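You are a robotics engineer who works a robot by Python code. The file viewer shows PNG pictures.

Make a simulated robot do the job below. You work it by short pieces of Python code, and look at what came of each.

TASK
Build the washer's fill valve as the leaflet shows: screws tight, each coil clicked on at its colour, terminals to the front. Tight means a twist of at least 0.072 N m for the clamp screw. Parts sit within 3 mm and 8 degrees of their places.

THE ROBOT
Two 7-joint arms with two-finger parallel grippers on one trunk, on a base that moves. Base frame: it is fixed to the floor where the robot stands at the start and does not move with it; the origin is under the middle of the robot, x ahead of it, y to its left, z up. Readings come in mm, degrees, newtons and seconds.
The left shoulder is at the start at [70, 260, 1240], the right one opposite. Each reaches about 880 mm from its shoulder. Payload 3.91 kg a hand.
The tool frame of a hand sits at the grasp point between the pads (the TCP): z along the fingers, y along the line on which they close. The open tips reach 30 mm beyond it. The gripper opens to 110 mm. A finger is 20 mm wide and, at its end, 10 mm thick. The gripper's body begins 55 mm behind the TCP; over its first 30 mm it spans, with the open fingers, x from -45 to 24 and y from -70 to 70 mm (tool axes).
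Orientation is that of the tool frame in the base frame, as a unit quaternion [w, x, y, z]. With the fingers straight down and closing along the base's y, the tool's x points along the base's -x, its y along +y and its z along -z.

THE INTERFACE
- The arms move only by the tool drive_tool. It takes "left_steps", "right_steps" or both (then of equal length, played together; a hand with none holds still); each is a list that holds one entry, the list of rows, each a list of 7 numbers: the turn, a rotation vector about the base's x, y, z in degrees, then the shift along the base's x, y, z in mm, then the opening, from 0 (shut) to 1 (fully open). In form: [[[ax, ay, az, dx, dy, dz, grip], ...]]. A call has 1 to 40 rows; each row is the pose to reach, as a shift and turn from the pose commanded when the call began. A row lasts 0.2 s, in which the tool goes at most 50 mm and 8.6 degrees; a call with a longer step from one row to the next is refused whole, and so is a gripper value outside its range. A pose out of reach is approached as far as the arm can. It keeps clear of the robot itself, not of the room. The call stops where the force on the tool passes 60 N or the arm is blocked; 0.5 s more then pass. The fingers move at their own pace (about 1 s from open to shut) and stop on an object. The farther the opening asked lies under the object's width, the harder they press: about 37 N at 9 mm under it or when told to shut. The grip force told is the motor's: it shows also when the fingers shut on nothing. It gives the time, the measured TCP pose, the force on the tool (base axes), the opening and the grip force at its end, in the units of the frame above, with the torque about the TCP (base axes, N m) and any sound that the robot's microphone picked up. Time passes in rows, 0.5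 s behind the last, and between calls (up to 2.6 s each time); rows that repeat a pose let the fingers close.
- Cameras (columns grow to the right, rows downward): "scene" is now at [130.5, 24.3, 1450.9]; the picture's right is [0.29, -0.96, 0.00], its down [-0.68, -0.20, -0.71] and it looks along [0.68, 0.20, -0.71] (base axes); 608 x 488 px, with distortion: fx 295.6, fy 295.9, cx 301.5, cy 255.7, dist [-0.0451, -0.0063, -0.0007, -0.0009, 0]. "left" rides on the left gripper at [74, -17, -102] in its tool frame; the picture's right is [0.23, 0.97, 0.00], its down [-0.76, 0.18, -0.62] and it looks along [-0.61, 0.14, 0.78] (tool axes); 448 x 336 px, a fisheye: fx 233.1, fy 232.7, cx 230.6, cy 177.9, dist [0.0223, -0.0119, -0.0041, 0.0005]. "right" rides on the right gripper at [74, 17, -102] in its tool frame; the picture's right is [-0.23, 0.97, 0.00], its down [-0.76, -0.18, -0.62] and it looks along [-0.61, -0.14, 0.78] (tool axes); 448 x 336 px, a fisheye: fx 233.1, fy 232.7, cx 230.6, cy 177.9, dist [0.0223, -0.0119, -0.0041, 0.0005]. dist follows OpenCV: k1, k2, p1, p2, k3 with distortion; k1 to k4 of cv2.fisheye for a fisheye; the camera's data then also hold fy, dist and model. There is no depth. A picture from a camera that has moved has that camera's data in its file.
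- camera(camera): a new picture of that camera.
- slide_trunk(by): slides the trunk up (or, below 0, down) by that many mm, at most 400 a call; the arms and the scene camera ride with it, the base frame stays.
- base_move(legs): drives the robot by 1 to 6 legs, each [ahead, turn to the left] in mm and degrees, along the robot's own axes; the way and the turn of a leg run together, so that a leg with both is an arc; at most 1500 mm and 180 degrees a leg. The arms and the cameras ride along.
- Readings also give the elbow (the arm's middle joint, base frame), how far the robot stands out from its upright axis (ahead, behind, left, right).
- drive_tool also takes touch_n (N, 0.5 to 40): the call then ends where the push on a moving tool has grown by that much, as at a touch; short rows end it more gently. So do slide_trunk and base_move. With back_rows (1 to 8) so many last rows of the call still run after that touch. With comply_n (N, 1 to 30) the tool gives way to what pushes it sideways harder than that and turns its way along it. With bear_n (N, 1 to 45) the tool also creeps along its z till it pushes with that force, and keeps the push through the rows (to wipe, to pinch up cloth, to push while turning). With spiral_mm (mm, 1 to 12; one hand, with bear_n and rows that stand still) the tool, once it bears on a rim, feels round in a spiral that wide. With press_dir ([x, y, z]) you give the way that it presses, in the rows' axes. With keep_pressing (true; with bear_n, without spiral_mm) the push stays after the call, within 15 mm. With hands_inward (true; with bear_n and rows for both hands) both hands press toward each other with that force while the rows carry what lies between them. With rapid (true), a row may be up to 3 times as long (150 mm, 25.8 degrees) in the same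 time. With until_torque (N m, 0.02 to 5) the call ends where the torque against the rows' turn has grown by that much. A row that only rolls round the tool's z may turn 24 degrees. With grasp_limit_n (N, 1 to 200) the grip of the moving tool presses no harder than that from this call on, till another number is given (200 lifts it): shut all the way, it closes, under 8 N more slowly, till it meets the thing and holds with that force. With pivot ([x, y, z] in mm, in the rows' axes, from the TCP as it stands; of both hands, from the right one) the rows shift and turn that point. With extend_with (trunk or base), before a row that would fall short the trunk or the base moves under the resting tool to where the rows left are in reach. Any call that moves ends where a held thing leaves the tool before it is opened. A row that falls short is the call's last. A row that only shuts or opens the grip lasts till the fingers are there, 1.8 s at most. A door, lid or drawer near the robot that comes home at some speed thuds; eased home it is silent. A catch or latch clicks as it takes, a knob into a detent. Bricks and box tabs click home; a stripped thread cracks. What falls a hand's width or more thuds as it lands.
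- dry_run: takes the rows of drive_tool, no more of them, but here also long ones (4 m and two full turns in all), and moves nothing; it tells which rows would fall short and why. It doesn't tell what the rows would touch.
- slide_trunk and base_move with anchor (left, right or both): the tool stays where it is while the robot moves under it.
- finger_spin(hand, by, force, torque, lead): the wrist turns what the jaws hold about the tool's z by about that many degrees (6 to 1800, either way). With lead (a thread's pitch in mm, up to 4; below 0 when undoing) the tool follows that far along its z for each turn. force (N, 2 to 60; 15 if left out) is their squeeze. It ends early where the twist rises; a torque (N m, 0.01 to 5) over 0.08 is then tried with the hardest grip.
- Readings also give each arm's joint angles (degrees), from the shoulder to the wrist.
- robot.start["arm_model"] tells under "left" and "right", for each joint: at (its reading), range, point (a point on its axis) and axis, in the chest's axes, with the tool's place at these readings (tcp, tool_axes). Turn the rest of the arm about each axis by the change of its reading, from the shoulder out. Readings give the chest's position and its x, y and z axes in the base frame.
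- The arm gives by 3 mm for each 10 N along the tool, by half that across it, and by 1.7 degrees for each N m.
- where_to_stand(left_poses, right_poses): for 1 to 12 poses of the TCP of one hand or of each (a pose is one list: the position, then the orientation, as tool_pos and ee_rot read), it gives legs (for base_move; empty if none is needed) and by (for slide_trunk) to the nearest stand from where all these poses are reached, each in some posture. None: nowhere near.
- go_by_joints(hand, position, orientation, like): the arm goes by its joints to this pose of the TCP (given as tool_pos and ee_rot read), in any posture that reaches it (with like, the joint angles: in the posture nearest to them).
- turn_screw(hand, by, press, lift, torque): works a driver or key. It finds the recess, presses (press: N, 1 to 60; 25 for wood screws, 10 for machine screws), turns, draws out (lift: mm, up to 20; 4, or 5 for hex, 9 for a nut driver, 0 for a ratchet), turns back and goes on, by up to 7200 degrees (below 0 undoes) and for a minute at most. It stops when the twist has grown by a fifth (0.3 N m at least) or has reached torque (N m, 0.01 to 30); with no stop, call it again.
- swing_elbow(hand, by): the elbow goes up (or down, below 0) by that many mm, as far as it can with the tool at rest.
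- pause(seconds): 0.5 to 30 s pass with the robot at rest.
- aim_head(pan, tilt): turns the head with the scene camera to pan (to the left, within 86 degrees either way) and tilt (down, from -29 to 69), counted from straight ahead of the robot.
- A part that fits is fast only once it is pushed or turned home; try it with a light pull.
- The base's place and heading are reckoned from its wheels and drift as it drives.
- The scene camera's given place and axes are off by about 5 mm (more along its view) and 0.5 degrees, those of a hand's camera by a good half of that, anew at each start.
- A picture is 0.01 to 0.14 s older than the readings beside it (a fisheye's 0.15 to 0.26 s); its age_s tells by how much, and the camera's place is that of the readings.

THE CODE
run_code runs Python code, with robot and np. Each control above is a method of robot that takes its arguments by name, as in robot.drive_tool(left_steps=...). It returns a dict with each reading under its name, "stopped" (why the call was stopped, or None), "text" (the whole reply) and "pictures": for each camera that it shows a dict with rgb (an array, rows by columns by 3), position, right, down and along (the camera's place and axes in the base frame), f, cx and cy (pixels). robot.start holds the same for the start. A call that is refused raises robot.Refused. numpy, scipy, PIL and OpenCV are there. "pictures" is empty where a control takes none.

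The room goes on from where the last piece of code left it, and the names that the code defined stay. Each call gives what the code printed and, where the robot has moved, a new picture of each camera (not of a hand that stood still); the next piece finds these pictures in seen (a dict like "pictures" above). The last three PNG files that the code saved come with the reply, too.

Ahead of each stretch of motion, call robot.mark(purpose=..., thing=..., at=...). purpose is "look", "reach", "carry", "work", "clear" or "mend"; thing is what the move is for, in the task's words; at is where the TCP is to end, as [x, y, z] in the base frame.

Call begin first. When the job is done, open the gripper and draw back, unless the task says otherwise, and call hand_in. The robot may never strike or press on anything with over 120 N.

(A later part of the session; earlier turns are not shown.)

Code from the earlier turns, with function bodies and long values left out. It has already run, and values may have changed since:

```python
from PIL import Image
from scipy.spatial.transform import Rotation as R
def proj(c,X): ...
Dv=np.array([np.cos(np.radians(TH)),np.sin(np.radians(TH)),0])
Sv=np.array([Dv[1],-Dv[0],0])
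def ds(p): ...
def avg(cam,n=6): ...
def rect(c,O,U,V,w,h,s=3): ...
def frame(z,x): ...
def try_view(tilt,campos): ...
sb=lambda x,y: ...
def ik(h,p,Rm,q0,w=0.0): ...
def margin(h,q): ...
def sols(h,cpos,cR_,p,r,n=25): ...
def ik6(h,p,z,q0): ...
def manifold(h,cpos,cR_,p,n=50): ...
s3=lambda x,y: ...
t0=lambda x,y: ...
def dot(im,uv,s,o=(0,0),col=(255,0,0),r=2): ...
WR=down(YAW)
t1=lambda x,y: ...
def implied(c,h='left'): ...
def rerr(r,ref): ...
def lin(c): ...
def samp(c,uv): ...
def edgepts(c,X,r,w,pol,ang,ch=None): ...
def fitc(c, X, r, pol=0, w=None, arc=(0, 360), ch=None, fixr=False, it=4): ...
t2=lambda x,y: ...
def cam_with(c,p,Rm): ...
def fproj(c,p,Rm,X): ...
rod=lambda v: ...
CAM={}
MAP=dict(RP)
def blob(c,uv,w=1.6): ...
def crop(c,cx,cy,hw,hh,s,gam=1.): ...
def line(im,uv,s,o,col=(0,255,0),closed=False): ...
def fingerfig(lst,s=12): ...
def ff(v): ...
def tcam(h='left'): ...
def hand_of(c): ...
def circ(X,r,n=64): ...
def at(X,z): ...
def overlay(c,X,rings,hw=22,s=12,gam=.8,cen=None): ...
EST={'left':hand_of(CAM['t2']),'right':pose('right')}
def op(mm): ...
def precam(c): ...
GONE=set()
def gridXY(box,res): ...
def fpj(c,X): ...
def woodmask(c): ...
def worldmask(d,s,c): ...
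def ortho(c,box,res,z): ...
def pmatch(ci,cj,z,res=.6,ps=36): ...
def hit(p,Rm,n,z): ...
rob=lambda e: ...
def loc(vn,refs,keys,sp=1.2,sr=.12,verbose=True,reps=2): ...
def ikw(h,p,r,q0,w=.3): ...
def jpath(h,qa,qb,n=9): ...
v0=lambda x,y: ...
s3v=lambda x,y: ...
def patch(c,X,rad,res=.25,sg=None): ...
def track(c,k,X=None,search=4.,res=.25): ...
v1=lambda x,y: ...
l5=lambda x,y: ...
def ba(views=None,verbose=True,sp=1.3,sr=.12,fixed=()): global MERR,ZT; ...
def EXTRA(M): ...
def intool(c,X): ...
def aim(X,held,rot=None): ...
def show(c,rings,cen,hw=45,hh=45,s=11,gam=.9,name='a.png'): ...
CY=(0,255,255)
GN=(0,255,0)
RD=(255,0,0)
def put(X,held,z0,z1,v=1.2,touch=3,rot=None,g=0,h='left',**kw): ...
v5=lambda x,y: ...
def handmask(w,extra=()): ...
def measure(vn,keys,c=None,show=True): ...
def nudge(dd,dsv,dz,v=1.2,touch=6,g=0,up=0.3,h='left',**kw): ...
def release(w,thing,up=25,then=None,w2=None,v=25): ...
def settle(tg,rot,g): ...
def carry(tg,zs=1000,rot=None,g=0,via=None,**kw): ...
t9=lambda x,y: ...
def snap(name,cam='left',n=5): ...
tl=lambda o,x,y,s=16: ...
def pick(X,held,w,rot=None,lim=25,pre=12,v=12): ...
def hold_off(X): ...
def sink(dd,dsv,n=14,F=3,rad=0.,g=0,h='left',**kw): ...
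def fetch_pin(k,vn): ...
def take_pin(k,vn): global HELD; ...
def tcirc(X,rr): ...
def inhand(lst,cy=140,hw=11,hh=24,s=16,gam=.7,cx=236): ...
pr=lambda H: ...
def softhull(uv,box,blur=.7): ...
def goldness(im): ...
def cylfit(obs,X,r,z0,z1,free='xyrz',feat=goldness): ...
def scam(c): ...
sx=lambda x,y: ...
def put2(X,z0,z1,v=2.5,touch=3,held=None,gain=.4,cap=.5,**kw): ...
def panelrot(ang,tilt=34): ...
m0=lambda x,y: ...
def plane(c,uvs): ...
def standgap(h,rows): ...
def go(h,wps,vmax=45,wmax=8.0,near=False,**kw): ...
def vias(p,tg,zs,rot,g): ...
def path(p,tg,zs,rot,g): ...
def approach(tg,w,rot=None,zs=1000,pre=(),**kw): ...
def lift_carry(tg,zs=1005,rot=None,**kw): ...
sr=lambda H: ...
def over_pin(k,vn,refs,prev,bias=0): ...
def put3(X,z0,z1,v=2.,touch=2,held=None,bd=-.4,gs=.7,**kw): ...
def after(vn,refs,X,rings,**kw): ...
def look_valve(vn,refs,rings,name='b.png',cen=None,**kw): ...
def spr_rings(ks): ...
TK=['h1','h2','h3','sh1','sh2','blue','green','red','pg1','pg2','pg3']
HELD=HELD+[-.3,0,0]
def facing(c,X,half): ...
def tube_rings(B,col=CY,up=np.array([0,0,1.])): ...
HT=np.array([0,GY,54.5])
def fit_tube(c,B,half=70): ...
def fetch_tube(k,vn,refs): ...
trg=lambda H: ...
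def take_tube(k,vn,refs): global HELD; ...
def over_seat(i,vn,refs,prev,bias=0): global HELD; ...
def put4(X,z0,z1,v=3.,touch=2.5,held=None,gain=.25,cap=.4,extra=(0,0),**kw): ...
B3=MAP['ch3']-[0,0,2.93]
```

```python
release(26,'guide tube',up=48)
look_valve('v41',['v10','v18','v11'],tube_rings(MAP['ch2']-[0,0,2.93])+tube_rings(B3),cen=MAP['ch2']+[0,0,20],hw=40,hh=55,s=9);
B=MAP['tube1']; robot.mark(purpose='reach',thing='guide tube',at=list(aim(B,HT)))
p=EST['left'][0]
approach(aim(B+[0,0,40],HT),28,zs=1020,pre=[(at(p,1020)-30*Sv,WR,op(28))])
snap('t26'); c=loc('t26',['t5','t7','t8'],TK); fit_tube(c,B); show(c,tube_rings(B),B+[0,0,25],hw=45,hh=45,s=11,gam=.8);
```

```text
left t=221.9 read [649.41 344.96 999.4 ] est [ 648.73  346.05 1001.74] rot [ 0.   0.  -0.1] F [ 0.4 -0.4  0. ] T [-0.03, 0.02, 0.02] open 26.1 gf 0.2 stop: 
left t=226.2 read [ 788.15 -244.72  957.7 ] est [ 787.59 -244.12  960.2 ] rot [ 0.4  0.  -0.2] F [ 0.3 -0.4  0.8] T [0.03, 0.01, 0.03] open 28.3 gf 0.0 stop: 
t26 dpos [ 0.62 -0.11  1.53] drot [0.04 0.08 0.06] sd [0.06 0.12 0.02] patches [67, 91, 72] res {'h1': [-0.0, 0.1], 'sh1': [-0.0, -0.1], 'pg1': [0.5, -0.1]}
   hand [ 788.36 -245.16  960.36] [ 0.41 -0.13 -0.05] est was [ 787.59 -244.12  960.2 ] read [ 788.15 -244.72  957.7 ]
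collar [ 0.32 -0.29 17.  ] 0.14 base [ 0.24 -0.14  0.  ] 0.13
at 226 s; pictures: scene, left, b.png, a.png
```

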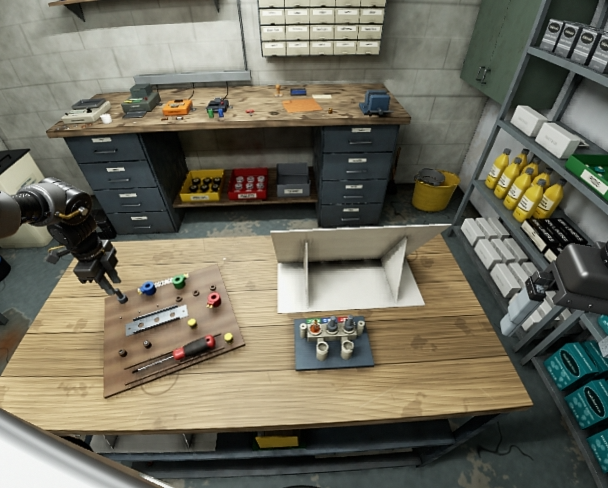

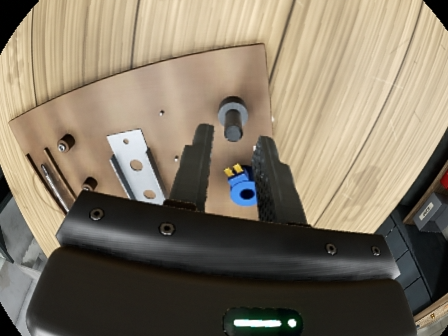

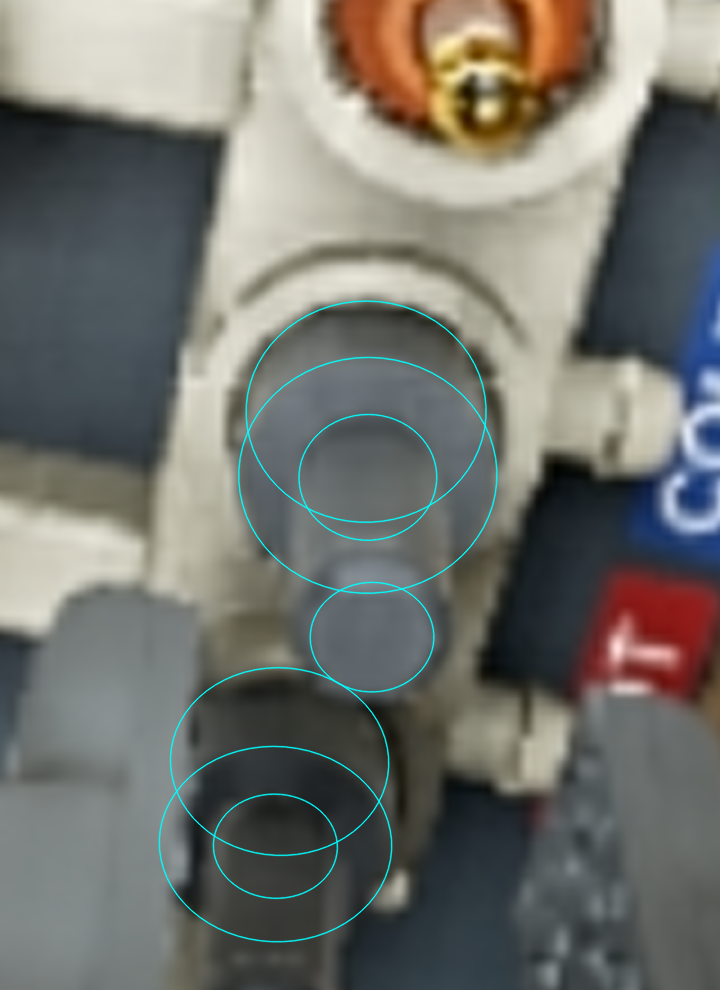

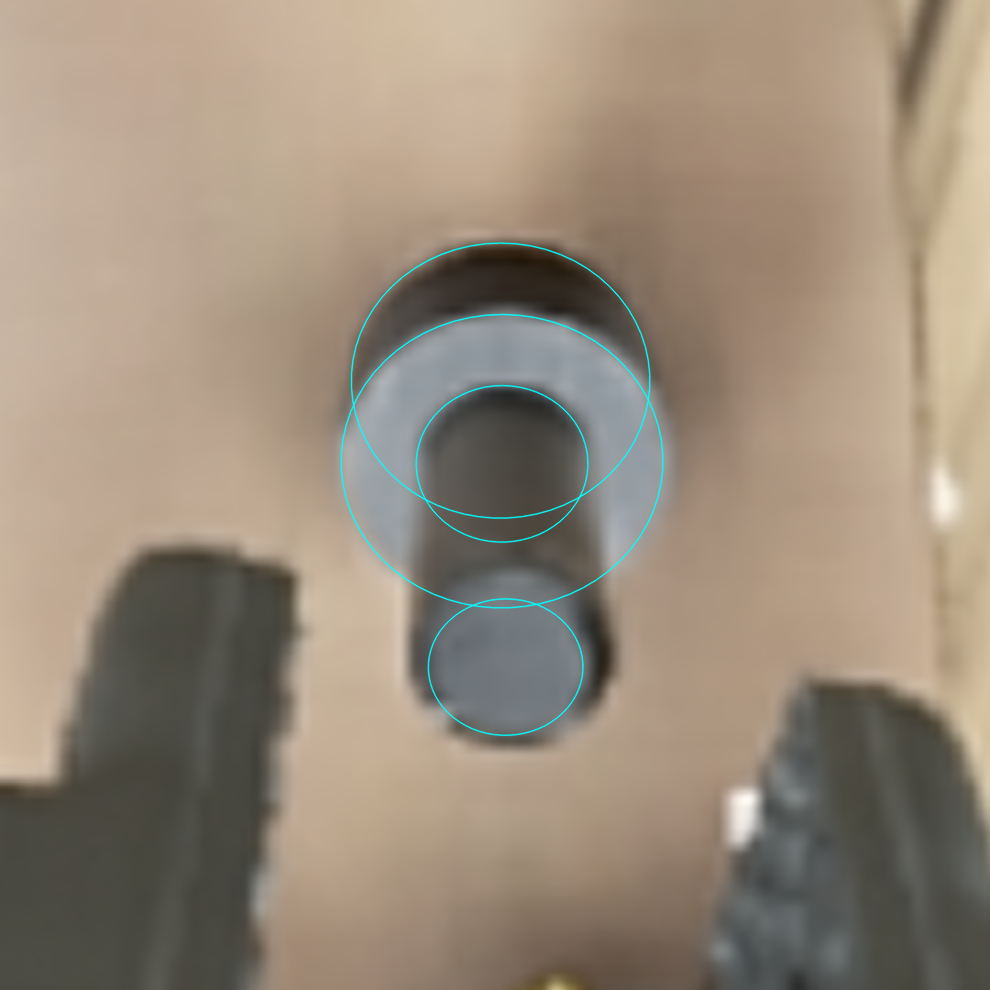

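```python
MAP['tube1']=MAP['tube1']+.28*Dv-.2*Sv
take_tube('tube1','t27',['t5','t7','t8','t26'])
over_seat(1,'v42',['v0','v14','v5'],'t27')
```

```text
left t=228.3 read [ 788.   -245.12  917.9 ] est [ 787.87 -244.32  920.2 ] rot [-0.1 -0.1 -0.2] F [ 0.5 -0.1 -0.2] T [-0.02, -0.01, 0.02] open 12.3 gf 36.9 stop: 
t27 dpos [-0.46 -0.91 -0.31] drot [-0.03 -0.   -0.05] sd [0.05 0.12 0.02] patches [56, 75, 63, 82] res {'sh1': [-0.2, 0.0], 'pg1': [0.7, -0.0], 'pg2': [0.8, 0.2]}
   hand [ 788.12 -244.26  918.76] [-0.11 -0.21 -0.05] est was [ 787.87 -244.32  920.2 ] read [ 788.   -245.12  917.9 ]
before grip [ 0.16  0.55 53.06]
left t=233.2 read [ 646.76  303.9  1004.7 ] est [ 648.39  303.57 1005.45] rot [-0.   0.2 -0.1] F [ 0.4 -0.8  1.2] T [-0.01, 0.0, 0.02] open 12.3 gf 36.9 stop: 
v42 dpos [-1.08 -0.66 -1.24] drot [-0.05  0.03  0.03] sd [0.16 0.15 0.04] patches [54, 45, 50] res {'po1': [0.0, 0.1], 'in1': [-0.1, 0.0], 'in2': [0.2, -0.1], 'lb1': [-0.0, 0.0], 'lb2': [0.2, -0.1], 'lb3': [0.0, 0.0], 'j1': [0.4, -0.0], 'j3': [-0.0, 0.1]}
   hand [ 647.93  304.54 1006.45] [-0.13  0.09  0.08] est was [ 648.39  303.57 1005.45] read [ 646.76  303.9  1004.7 ]
held [ 0.16  0.55 53.06] collar [-0.22  0.73 36.06] 0.18 base [-0.12  0.7  53.06] 0.22
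offset [-0.37  1.09 49.6 ]
at 233 s; pictures: scene, left, b.png, a.png
```

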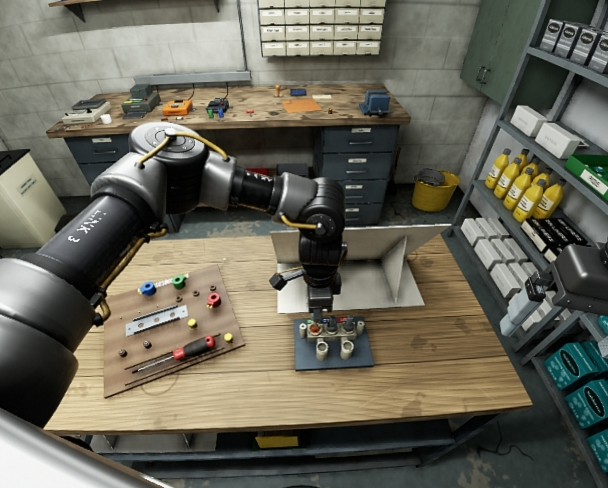

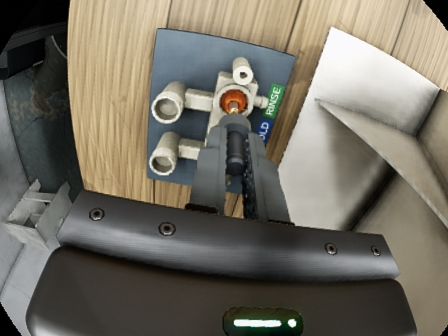

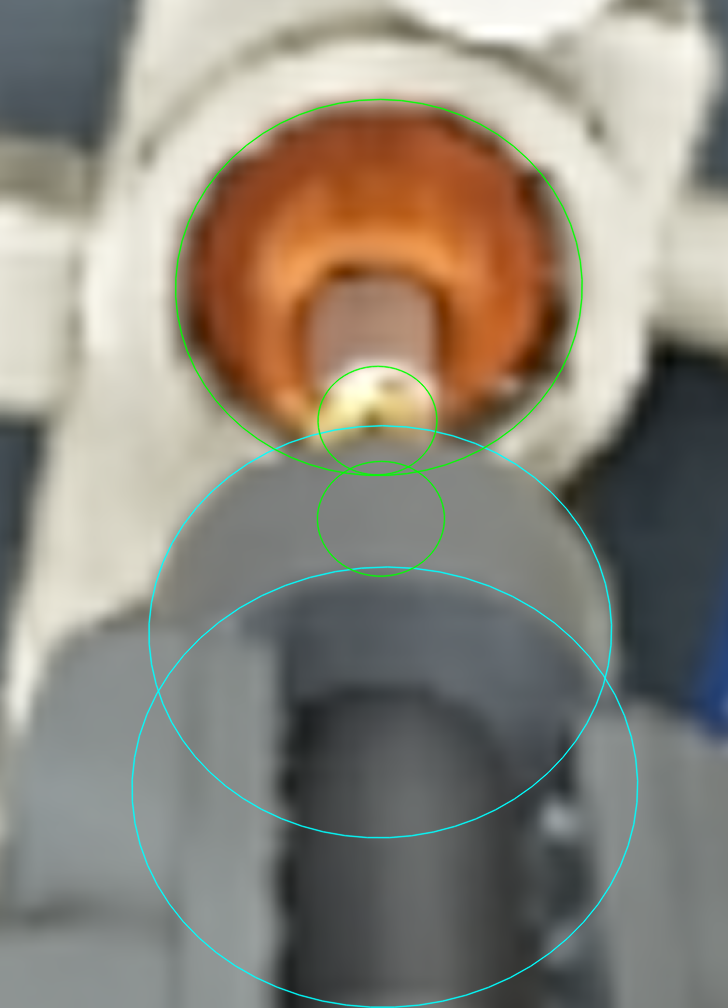

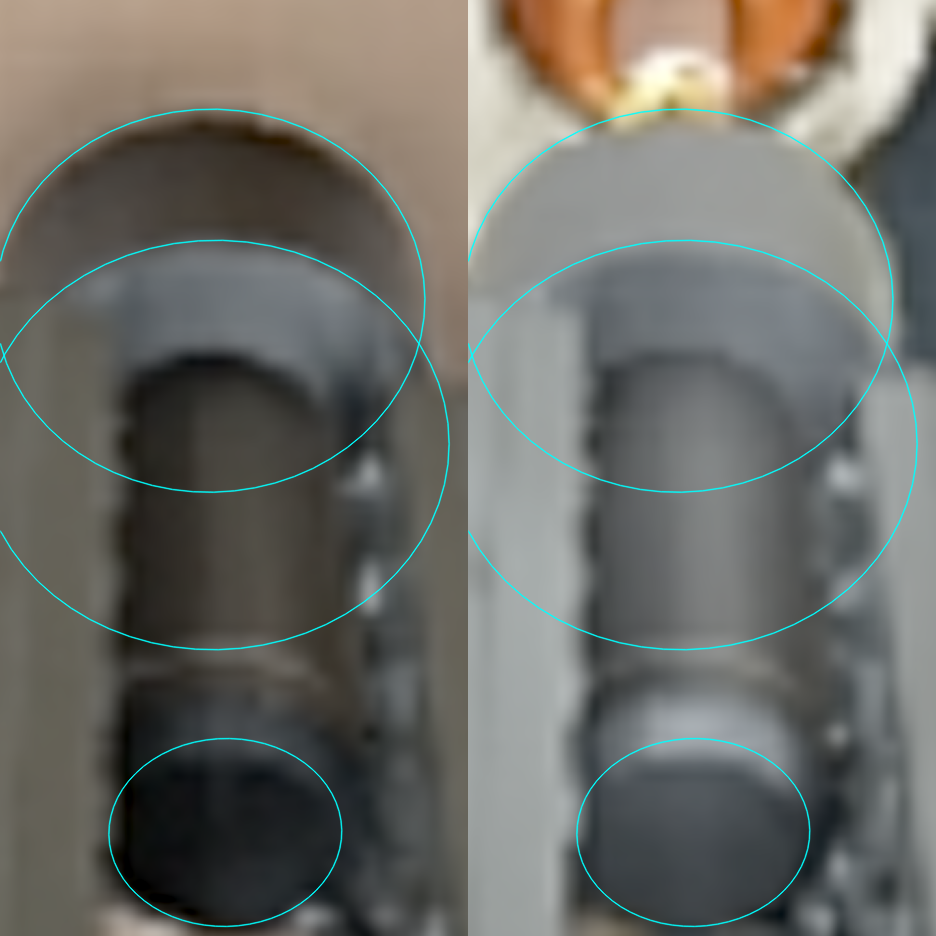

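```python
HELD=np.array([-.2,.62,53.06])
put4(MAP['ch1'],42,-7,v=3.5,extra=(-.15,-.1))
Xh=after('v43',['v0','v14','v5','v42'],MAP['ch1'],lambda X:tube_rings(X)[:2]+[(MAP['ch1'],13.2,GN)])
```

```text
correct by [ 0.08 -1.18]
left t=237.0 read [648.43 304.08 956.1 ] est [648.43 304.08 956.1 ] rot [-0.   0.2 -0.1] F [0.6 0.6 0.2] T [0.0, -0.03, 0.0] open 12.3 gf 37.2 stop: stopped in row 17 (left hand): the force on the tool changed by as much as 
v43 dpos [-1.1   0.06 -0.68] drot [-0.04 -0.06 -0.03] sd [0.12 0.12 0.03] patches [40, 41, 41, 40] res {'po1': [0.1, 0.0], 'in1': [-0.1, -0.0], 'lb1': [-0.0, -0.0], 'j1': [0.1, 0.2]}
   hand [648.07 303.31 956.42] [-0.14  0.1   0.03] est was [648.43 304.08 956.1 ] read [648.43 304.08 956.1 ]
offset [-0.15  0.22 -0.42]
at 237 s; pictures: scene, left, a.png
```

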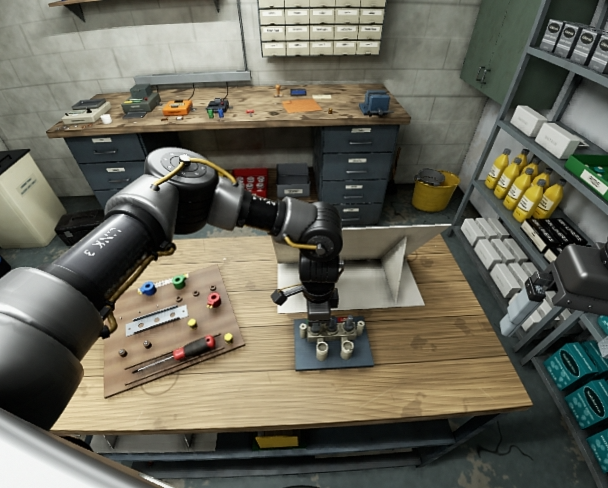

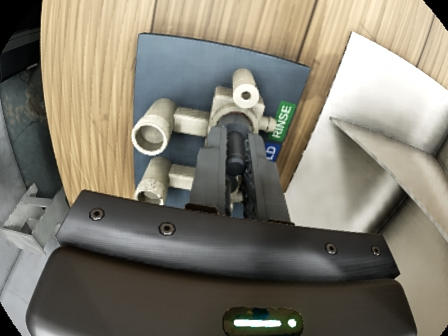

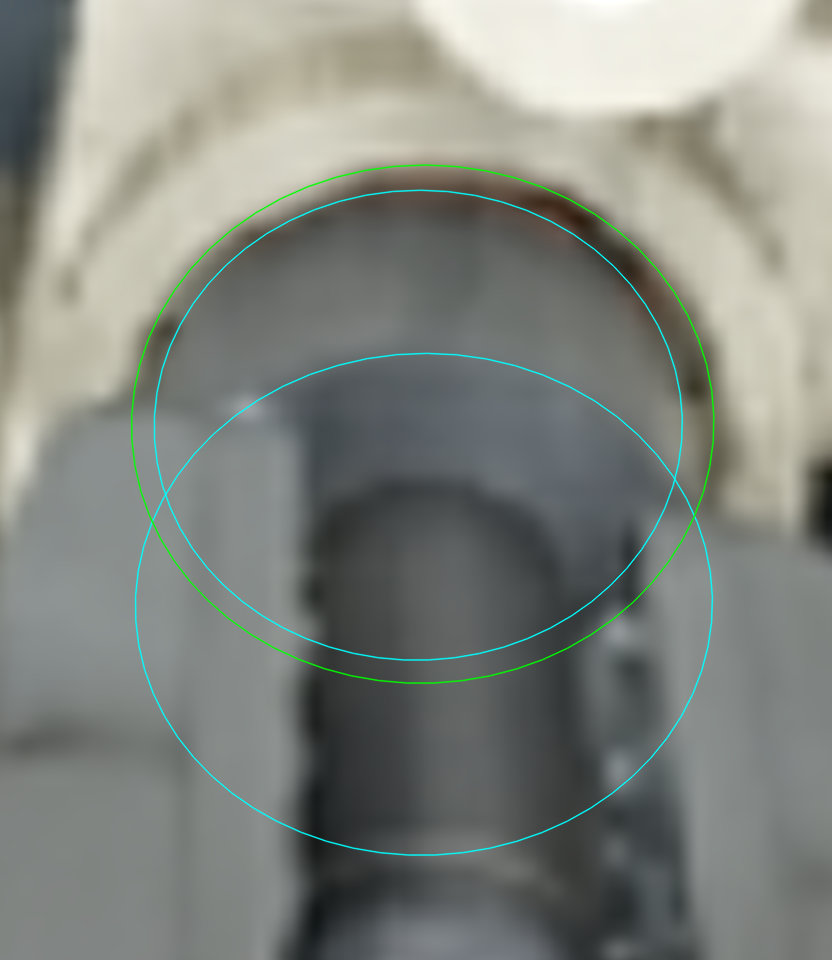

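```python
robot.mark(purpose='work',thing='guide tube',at=list(aim(MAP['ch1']-[0,0,2.9],HELD)))
sink(.1,-.15,n=6,F=3.5)
Xh=after('v44',['v0','v14','v5','v42','v43'],MAP['ch1'],lambda X:tube_rings(X)[:2]+[(MAP['ch1'],13.2,GN)])
# the plate, for the next step (no motion)
for k in ['h1','h2','h3','sh1','sh2']: print(k,ds(MAP[k]))
ims=[]
for vn in ['t5','t10','t3','t26']:
    c=CAM[vn]; print(vn,ds(hand_of(c)[0]),rerr(hand_of(c)[1],WR))
print({k:tuple(ds(hand_of(CAM[k])[0]).round(0)) for k in CAM if k[0]=='t'})
```

```text
sink t=238.4 [648.27 302.7  952.  ] F [-0.2 -0.4  4.4] open 12.3 None
v44 dpos [-1.2  -1.11 -0.54] drot [-0.06  0.03  0.01] sd [0.11 0.12 0.03] patches [40, 40, 40, 40, 40] res {'po1': [0.0, 0.0], 'in1': [-0.1, 0.0], 'lb1': [0.0, -0.1], 'j1': [0.1, 0.1]}
   hand [648.05 302.96 953.73] [-0.1   0.11  0.05] est was [648.27 302.7  952.  ] read [648.27 302.7  952.  ]
offset [-0.16 -0.16 -3.12]
h1 [ 701.74 -163.82  868.05]
h2 [ 716.72 -124.51  868.05]
h3 [731.83 -85.43 868.05]
sh1 [ 690.9  -191.9   868.05]
sh2 [742.39 -57.42 868.05]
t5 [ 695.88 -237.9   937.61] [ 0.02 -0.04 -0.13]
t10 [785.14 -80.52 948.23] [0.07 0.22 0.18]
t3 [ 579.06 -178.69  899.94] [-0.29  0.32  0.19]
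t26 [ 788.36 -245.16  960.36] [ 0.41 -0.13 -0.05]
{'t0': (np.float64(546.0), np.float64(-129.0), np.float64(1201.0)), 't1': (np.float64(610.0), np.float64(-187.0), np.float64(1021.0)), 't2': (np.float64(583.0), np.float64(-181.0), np.float64(939.0)), 't3': (np.float64(579.0), np.float64(-179.0), np.float64(900.0)), 't4': (np.float64(581.0), np.float64(-179.0), np.float64(906.0)), 't5': (np.float64(696.0), np.float64(-238.0), np.float64(938.0)), 't6': (np.float64(695.0), np.float64(-238.0), np.float64(905.0)), 't7': (np.float64(738.0), np.float64(-256.0), np.float64(934.0)), 't8': (np.float64(738.0), np.float64(-254.0), np.float64(905.0)), 't9': (np.float64(771.0), np.float64(-11.0), np.float64(1015.0)), 't10': (np.float64(785.0), np.float64(-81.0), np.float64(948.0)), 't11': (np.float64(785.0), np.float64(-80.0), np.float64(914.0)), 't12': (np.float64(803.0), np.float64(-32.0), np.float64(942.0)), 't13': (np.float64(803.0), np.float64(-34.0), np.float64(914.0)), 't14': (np.float64(822.0), np.float64(12.0), np.float64(938.0)), 't15': (np.float64(821.0), np.float64(12.0), np.float64(914.0)), 't16': (np.float64(769.0), np.float64(-12.0), np.float64(936.0)), 't17': (np.float64(768.0), np.float64(-11.0), np.float64(904.0)), 't18': (np.float64(846.0), np.float64(22.0), np.float64(937.0)), 't19': (np.float64(845.0), np.float64(21.0), np.float64(907.0)), 't20': (np.float64(601.0), np.float64(-213.0), np.float64(936.0)), 't21': (np.float64(602.0), np.float64(-211.0), np.float64(905.0)), 't22': (np.float64(684.0), np.float64(33.0), np.float64(960.0)), 't23': (np.float64(682.0), np.float64(32.0), np.float64(919.0)), 't24': (np.float64(886.0), np.float64(-16.0), np.float64(961.0)), 't25': (np.float64(886.0), np.float64(-13.0), np.float64(919.0)), 't26': (np.float64(788.0), np.float64(-245.0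), np.float64(960.0)), 't27': (np.float64(788.0), np.float64(-244.0), np.float64(919.0))}
at 238 s; pictures: scene, a.png
```

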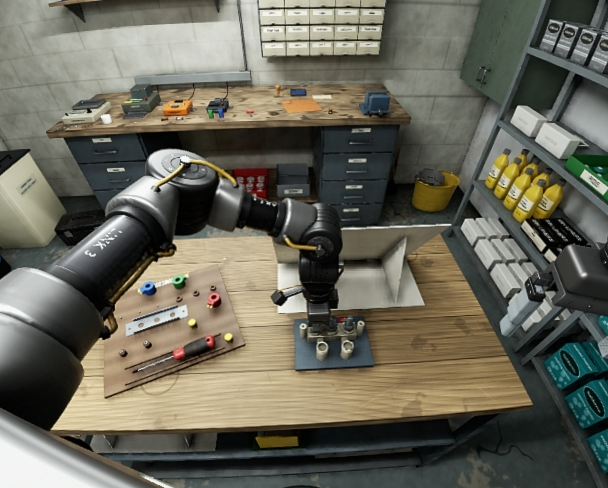

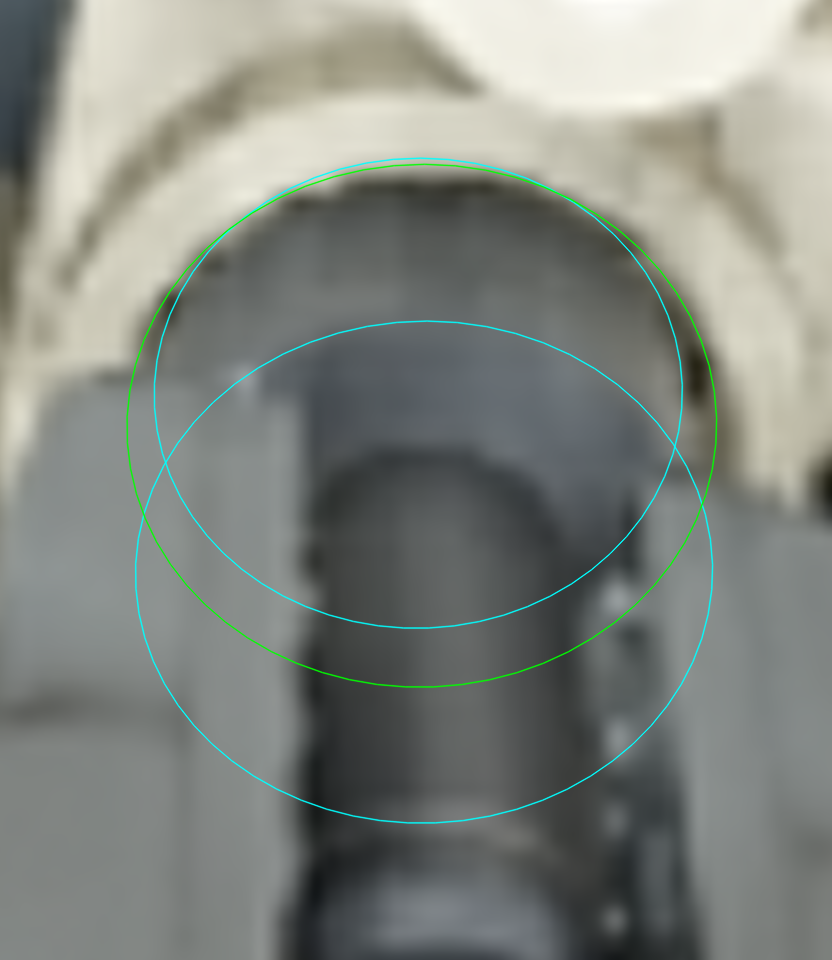

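```python
PC=MAP['h2'].copy(); pu=(MAP['sh2']-MAP['sh1']); pu/=np.linalg.norm(pu); pv=np.cross([0,0,1.],pu)
print(ds(pu),ds(pv),np.degrees(np.arctan2(ds(pu)[0],ds(pu)[1])))
PP=lambda a,b,z: PC+a*pu+b*pv+[0,0,z]
ims=[]
for vn in ['t16','t22','t10','t9']:
    c=CAM[vn]; u=proj(c,PC); im,o=crop(c,u[0],u[1],70,70,5,.9)
    for b in(-18.5,18.5):
        for z in (0,10): line(im,proj(c,np.array([PP(a,b,z) for a in np.linspace(-60,60,20)])),5,o,CY if z else GN)
    ims.append(im)
Image.fromarray(np.vstack([np.hstack(ims[:2]),np.hstack(ims[2:])])).save('a.png')
```

```text
[0.36 0.93 0.  ] [ 0.93 -0.36 -0.  ] 20.951742986498036
at 238 s; pictures: a.png
```

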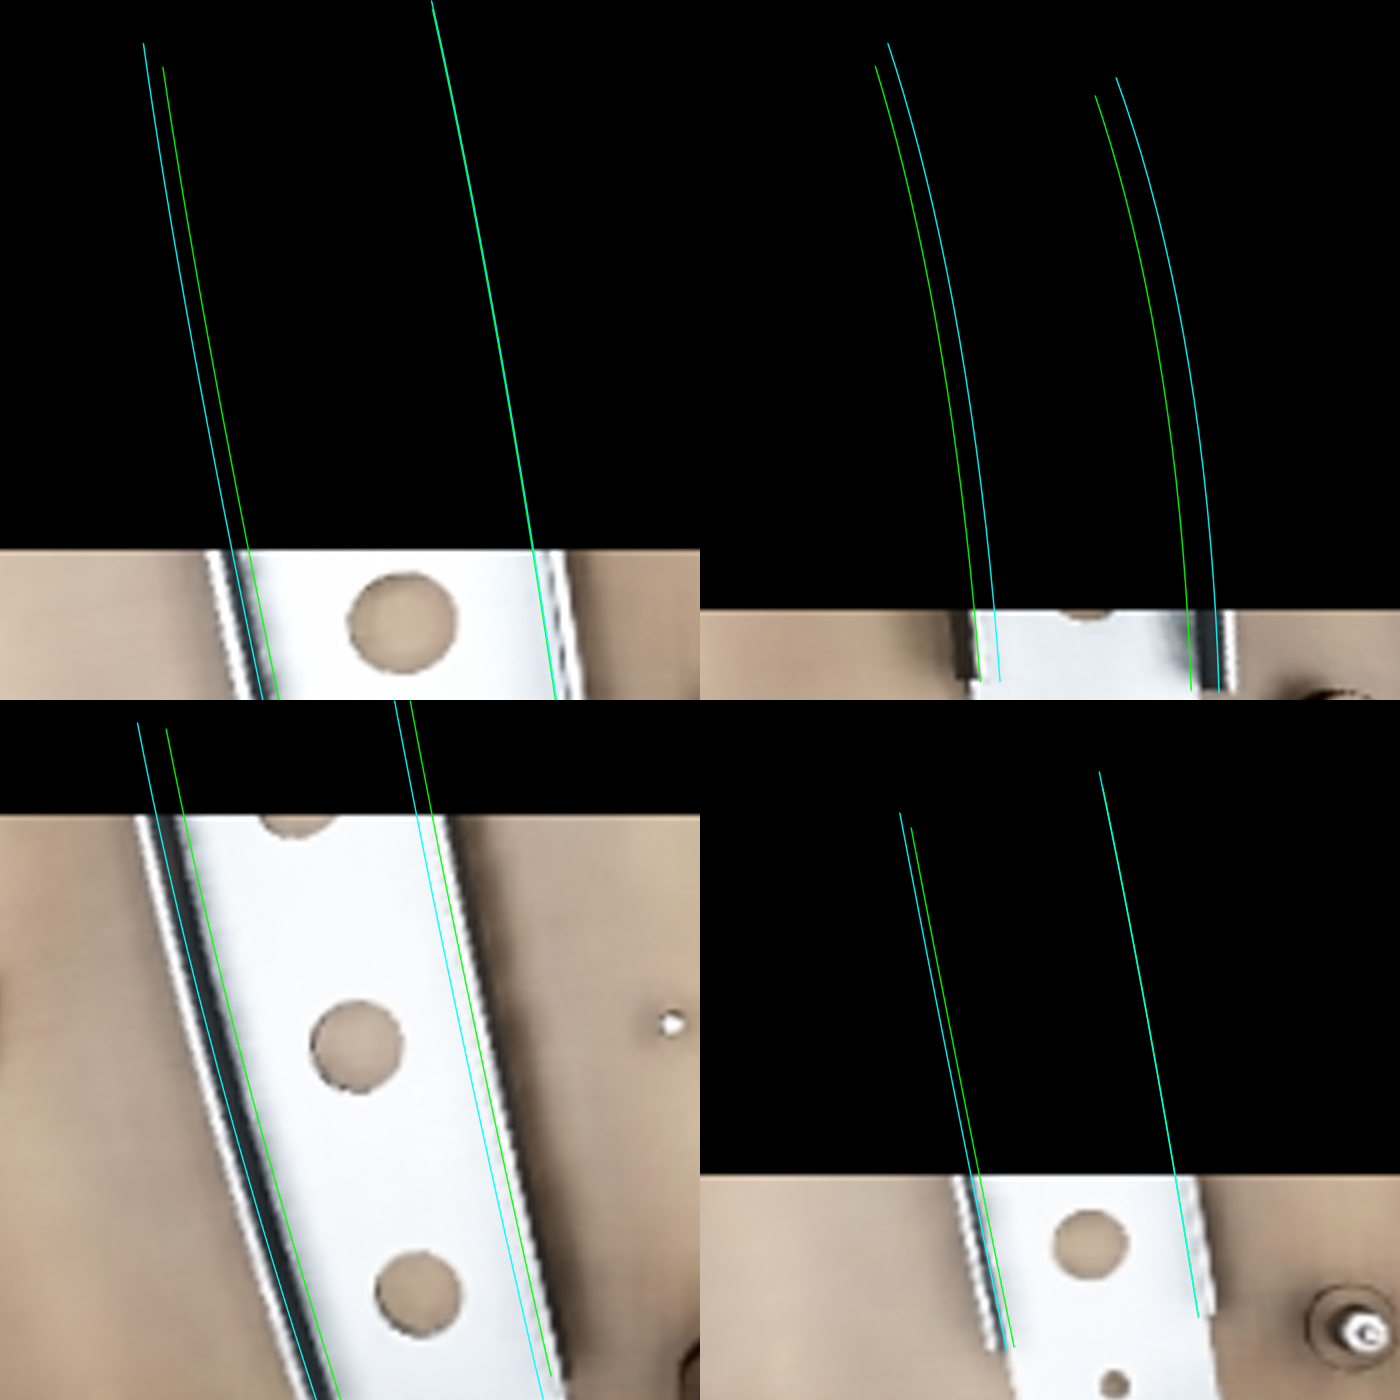

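```python
def plate_lines(C,u,v,hw=22,hi=19.5,H=10,L=60,LE=82):
    P=lambda a,b,z: C+a*u+b*v+z*np.cross(u,v)
    seg=lambda A,B: np.linspace(A,B,16); out=[]
    for sg in(-1,1):
        out+=[(seg(P(-L,sg*hw,H),P(L,sg*hw,H)),CY),(seg(P(-L,sg*hi,H),P(L,sg*hi,H)),CY),(seg(P(-LE,sg*hi,0),P(LE,sg*hi,0)),GN),(seg(P(sg*LE,-hi,0),P(sg*LE,hi,0)),GN)]
        for e in(-1,1): out+=[(seg(P(e*L,sg*hw,H),P(e*L,sg*hw,-2.3)),RD),(seg(P(e*L,sg*hw,H),P(e*L,sg*hi,H)),RD)]
    for a,r in((-72,2.9),(-42,7.3),(0,7.3),(42,7.3),(72,2.9)):
        t=np.linspace(0,2*np.pi,40); out.append((np.array([P(a+r*np.cos(x),r*np.sin(x),0) for x in t]),GN))
    return out
def showl(c,lines,cen,hw,hh,s,gam=.9):
    u=proj(c,cen); im,o=crop(c,u[0],u[1],hw,hh,s,gam)
    for L_,col in lines: line(im,proj(c,L_),s,o,col)
    return im
ims=[showl(CAM[vn],plate_lines(PC,pu,pv),PP(a,0,0),50,45,7) for vn,a in(('t11',45),('t22',72),('t5',-62),('t20',-62))]
Image.fromarray(np.vstack([np.hstack(ims[:2]),np.hstack(ims[2:])])).save('a.png')
```

```text
at 238 s; pictures: a.png
```

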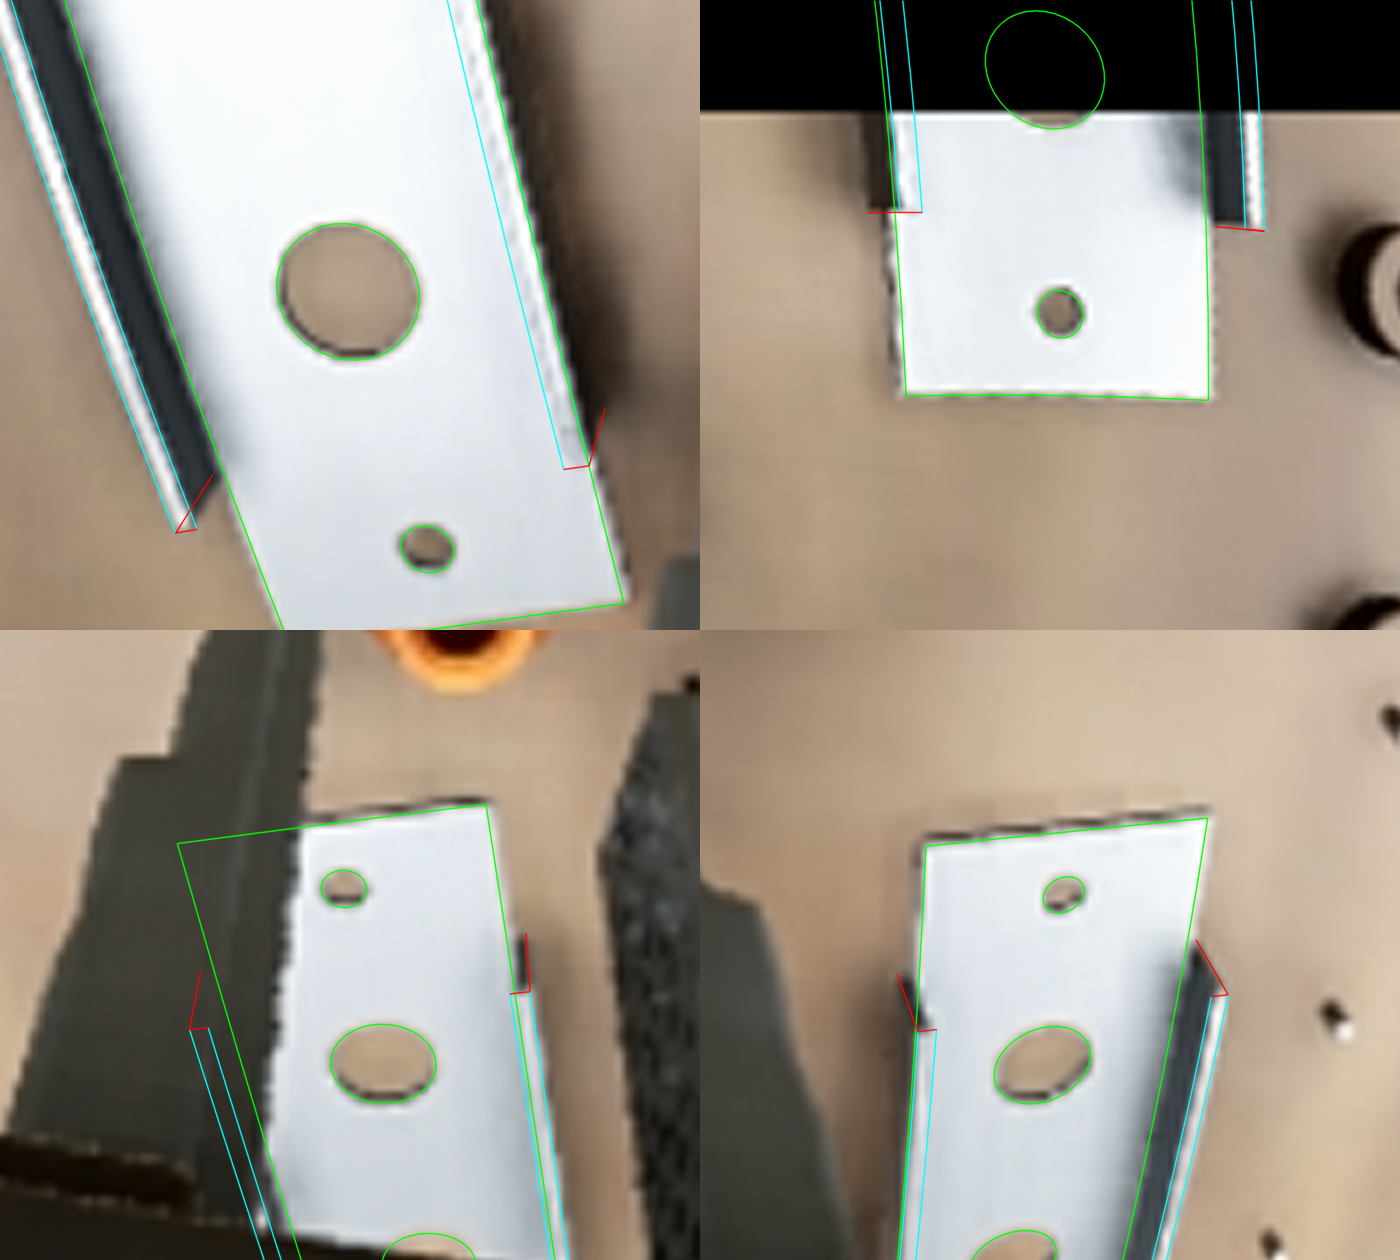

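```python
for k in MAP:
    q=MAP[k]-PC
    if np.linalg.norm(q[:2])<90: print(k,round(q@pu,1),round(q@pv,1),MAP[k][2].round(1))
release(26,'guide tube',up=48)
look_valve('v45',['v0','v14','v5'],sum([tube_rings(MAP['ch%d'%i]-[0,0,2.93]) for i in(1,2,3)],[]),cen=MAP['ch2']+[0,0,20]-12*Sv,hw=40,hh=65,s=9);
RP=R.from_euler('z',20.95,degrees=True)*WR; print(ds(RP.apply([1,0,0])))
HP=np.array([0,.6,32.6])
robot.mark(purpose='reach',thing='clamp plate',at=list(aim(PC,HP,RP)))
p=EST['left'][0]
approach(aim(PC+[0,0,34],HP,RP),60,rot=RP,zs=1015,pre=[(at(p,1015)-30*Sv,WR,op(30))])
snap('t28'); c=loc('t28',['t10','t11','t5','t26'],TK)
Image.fromarray(showl(c,plate_lines(PC,pu,pv,hi=20),PP(-25,0,0),80,100,6)).save('a.png')
```

```text
scr2 -28.3 -69.8 882.4
h1 -42.1 0.1 868.0
h2 0.0 0.0 868.0
h3 41.9 0.1 868.0
sh1 -72.2 -0.0 868.0
sh2 71.8 -0.0 868.0
pin1 65.9 48.2 891.0
pg2 -43.6 47.4 871.4
pg3 6.3 48.0 871.4
left t=239.9 read [648.03 302.49 999.4 ] est [ 648.05  302.96 1001.73] rot [-0.   0.2 -0.1] F [-1.   0.9 -0.9] T [-0.01, 0.02, -0.01] open 26.2 gf 0.1 stop: 
[-0.36 -0.93  0.  ]
left t=244.2 read [ 714.83 -125.25  932.4 ] est [ 716.16 -124.3   934.65] rot [ 0.2  0.1 21. ] F [ 0.7 -0.4 -0.2] T [-0.01, 0.02, -0.03] open 59.8 gf 0.1 stop: 
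t28 dpos [-0.74 -0.78  0.06] drot [-0.08  0.06 -0.09] sd [0.07 0.09 0.07] patches [26, 16, 23, 20] res {'h1': [-0.0, -0.1], 'h2': [-0.1, 0.1], 'h3': [0.0, 0.0], 'sh1': [-0.1, -0.0], 'sh2': [-0.1, -0.0], 'blue': [0.2, -0.1], 'pg1': [0.4, 0.4], 'pg2': [0.3, 0.8]}
   hand [ 715.3  -124.57  933.18] [ 0.13  0.17 21.16] est was [ 716.16 -124.3   934.65] read [ 714.83 -125.25  932.4 ]
at 244 s; pictures: scene, left, b.png, a.png
```

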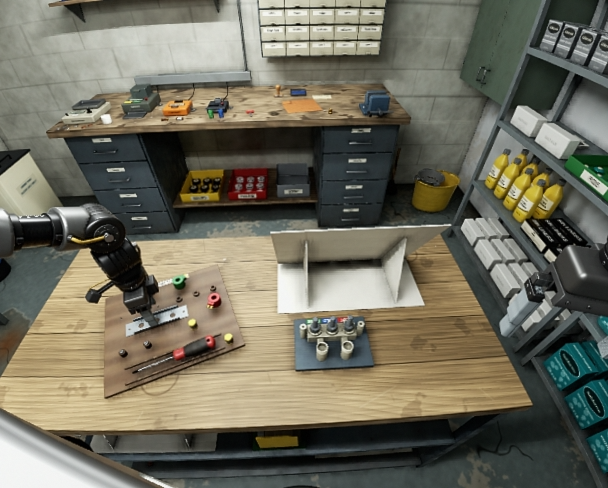

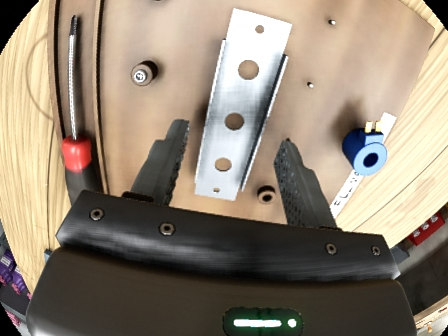

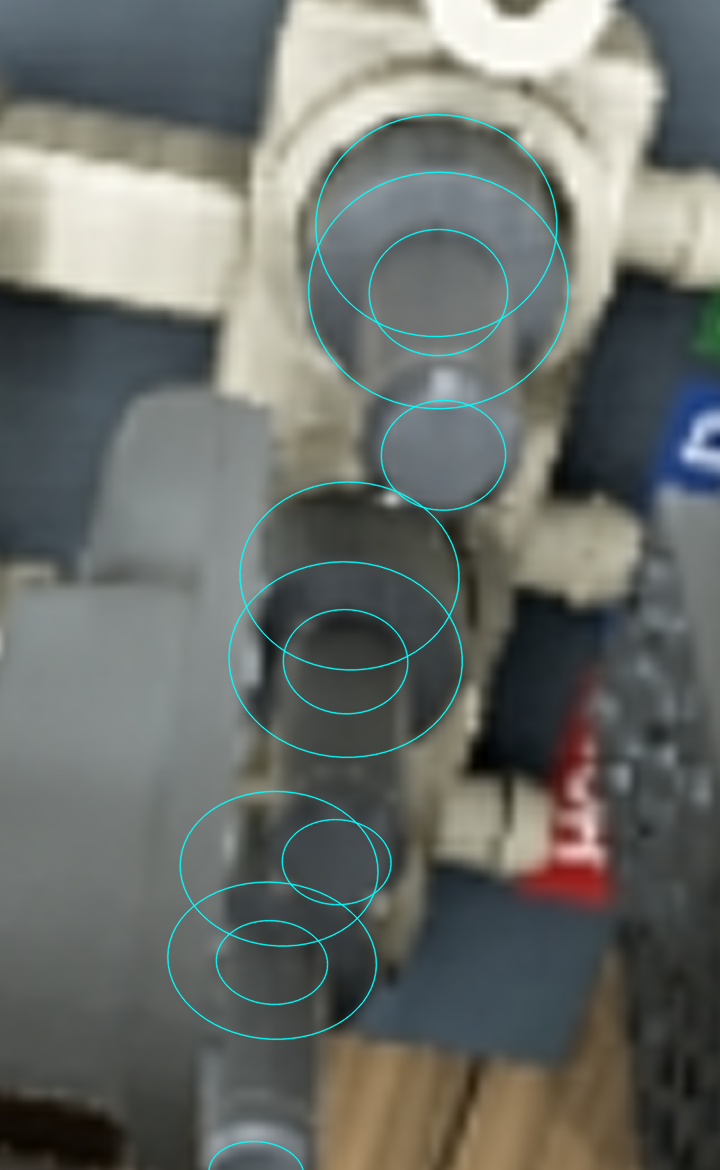

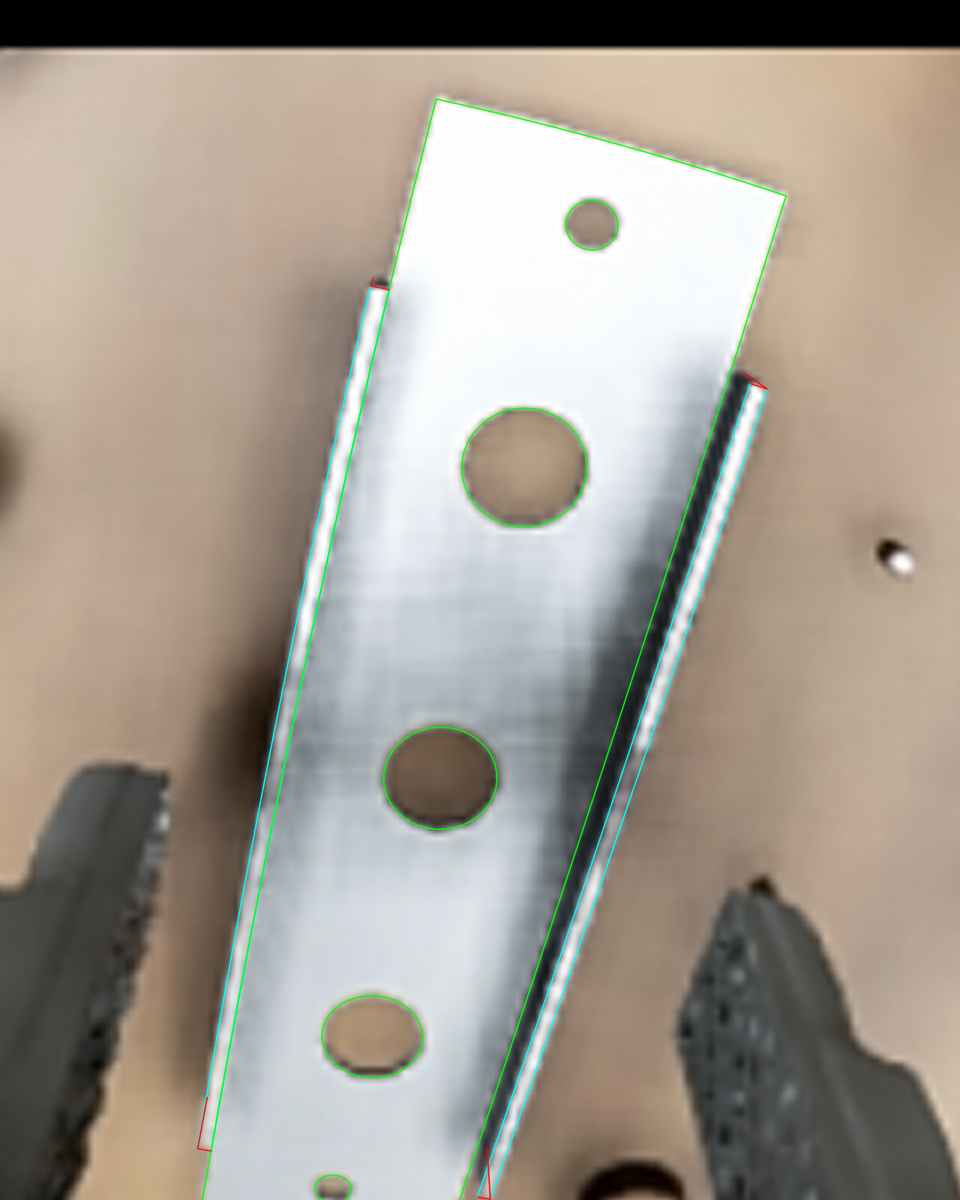

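```python
HP=np.array([0,.6,33.2])
pick(PC,HP,55,rot=RP,lim=35,pre=18,v=12)
GONE|={'h1','h2','h3','sh1','sh2'}
snap('t29'); c=loc('t29',['t10','t11','t5','t26','t28'],[k for k in TK if k not in GONE])
def fit_plate(c,C,u,use=(-72,-42,0,42,72),tilt=False):
    # plate pose from its holes; returns centre, u, v
    n=np.array([0,0,1.]) if not isinstance(tilt,np.ndarray) else tilt
    out=[]
    for a in use:
        X=C+a*u; r=2.9 if abs(a)>50 else 7.3
        Y,rr,e,k=fitc(c,X,r,0,it=3); out.append((a,Y,rr,e))
    return out
for a,Y,rr,e in fit_plate(c,PC,pu): print(a,'tool',intool(c,Y),'r',round(rr,2),'e',round(e,2),'moved',ds(Y-PC-a*pu))
Image.fromarray(showl(c,plate_lines(PC,pu,pv,hi=20),PP(-25,0,0),80,110,5)).save('a.png')
```

```text
left t=246.5 read [ 717.43 -124.45  899.9 ] est [ 716.16 -124.3   901.25] rot [-0.4  0.1 20.7] F [0.4 0.1 0.2] T [-0.12, -0.13, -0.04] open 43.1 gf 36.6 stop: 
t29 dpos [-0.61 -1.55 -1.31] drot [-0.03  0.03 -0.21] sd [0.17 0.19 0.13] patches [6, 3, 3, 3, 8] res {'blue': [0.0, -0.3], 'pg1': [0.0, 0.2], 'pg2': [-0.2, 0.5]}
   hand [ 717.42 -124.35  901.26] [-0.34 -0.06 20.72] est was [ 716.16 -124.3   901.25] read [ 717.43 -124.45  899.9 ]
-72 tool [72.83  0.42 32.81] r 3.06 e 0.06 moved [ 1.07 -0.68  0.  ]
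-42 tool [42.79  0.37 32.98] r 7.47 e 0.11 moved [ 0.92 -0.57  0.  ]
0 tool [ 0.82  0.36 33.21] r 7.43 e 0.14 moved [ 0.74 -0.54  0.  ]
42 tool [-41.11   0.49  33.44] r 7.38 e 0.14 moved [ 0.68 -0.59  0.  ]
72 tool [-70.36   0.9   33.6 ] r 2.52 e 0.36 moved [ 0.68 -1.39  0.  ]
at 247 s; pictures: scene, left, a.png
```

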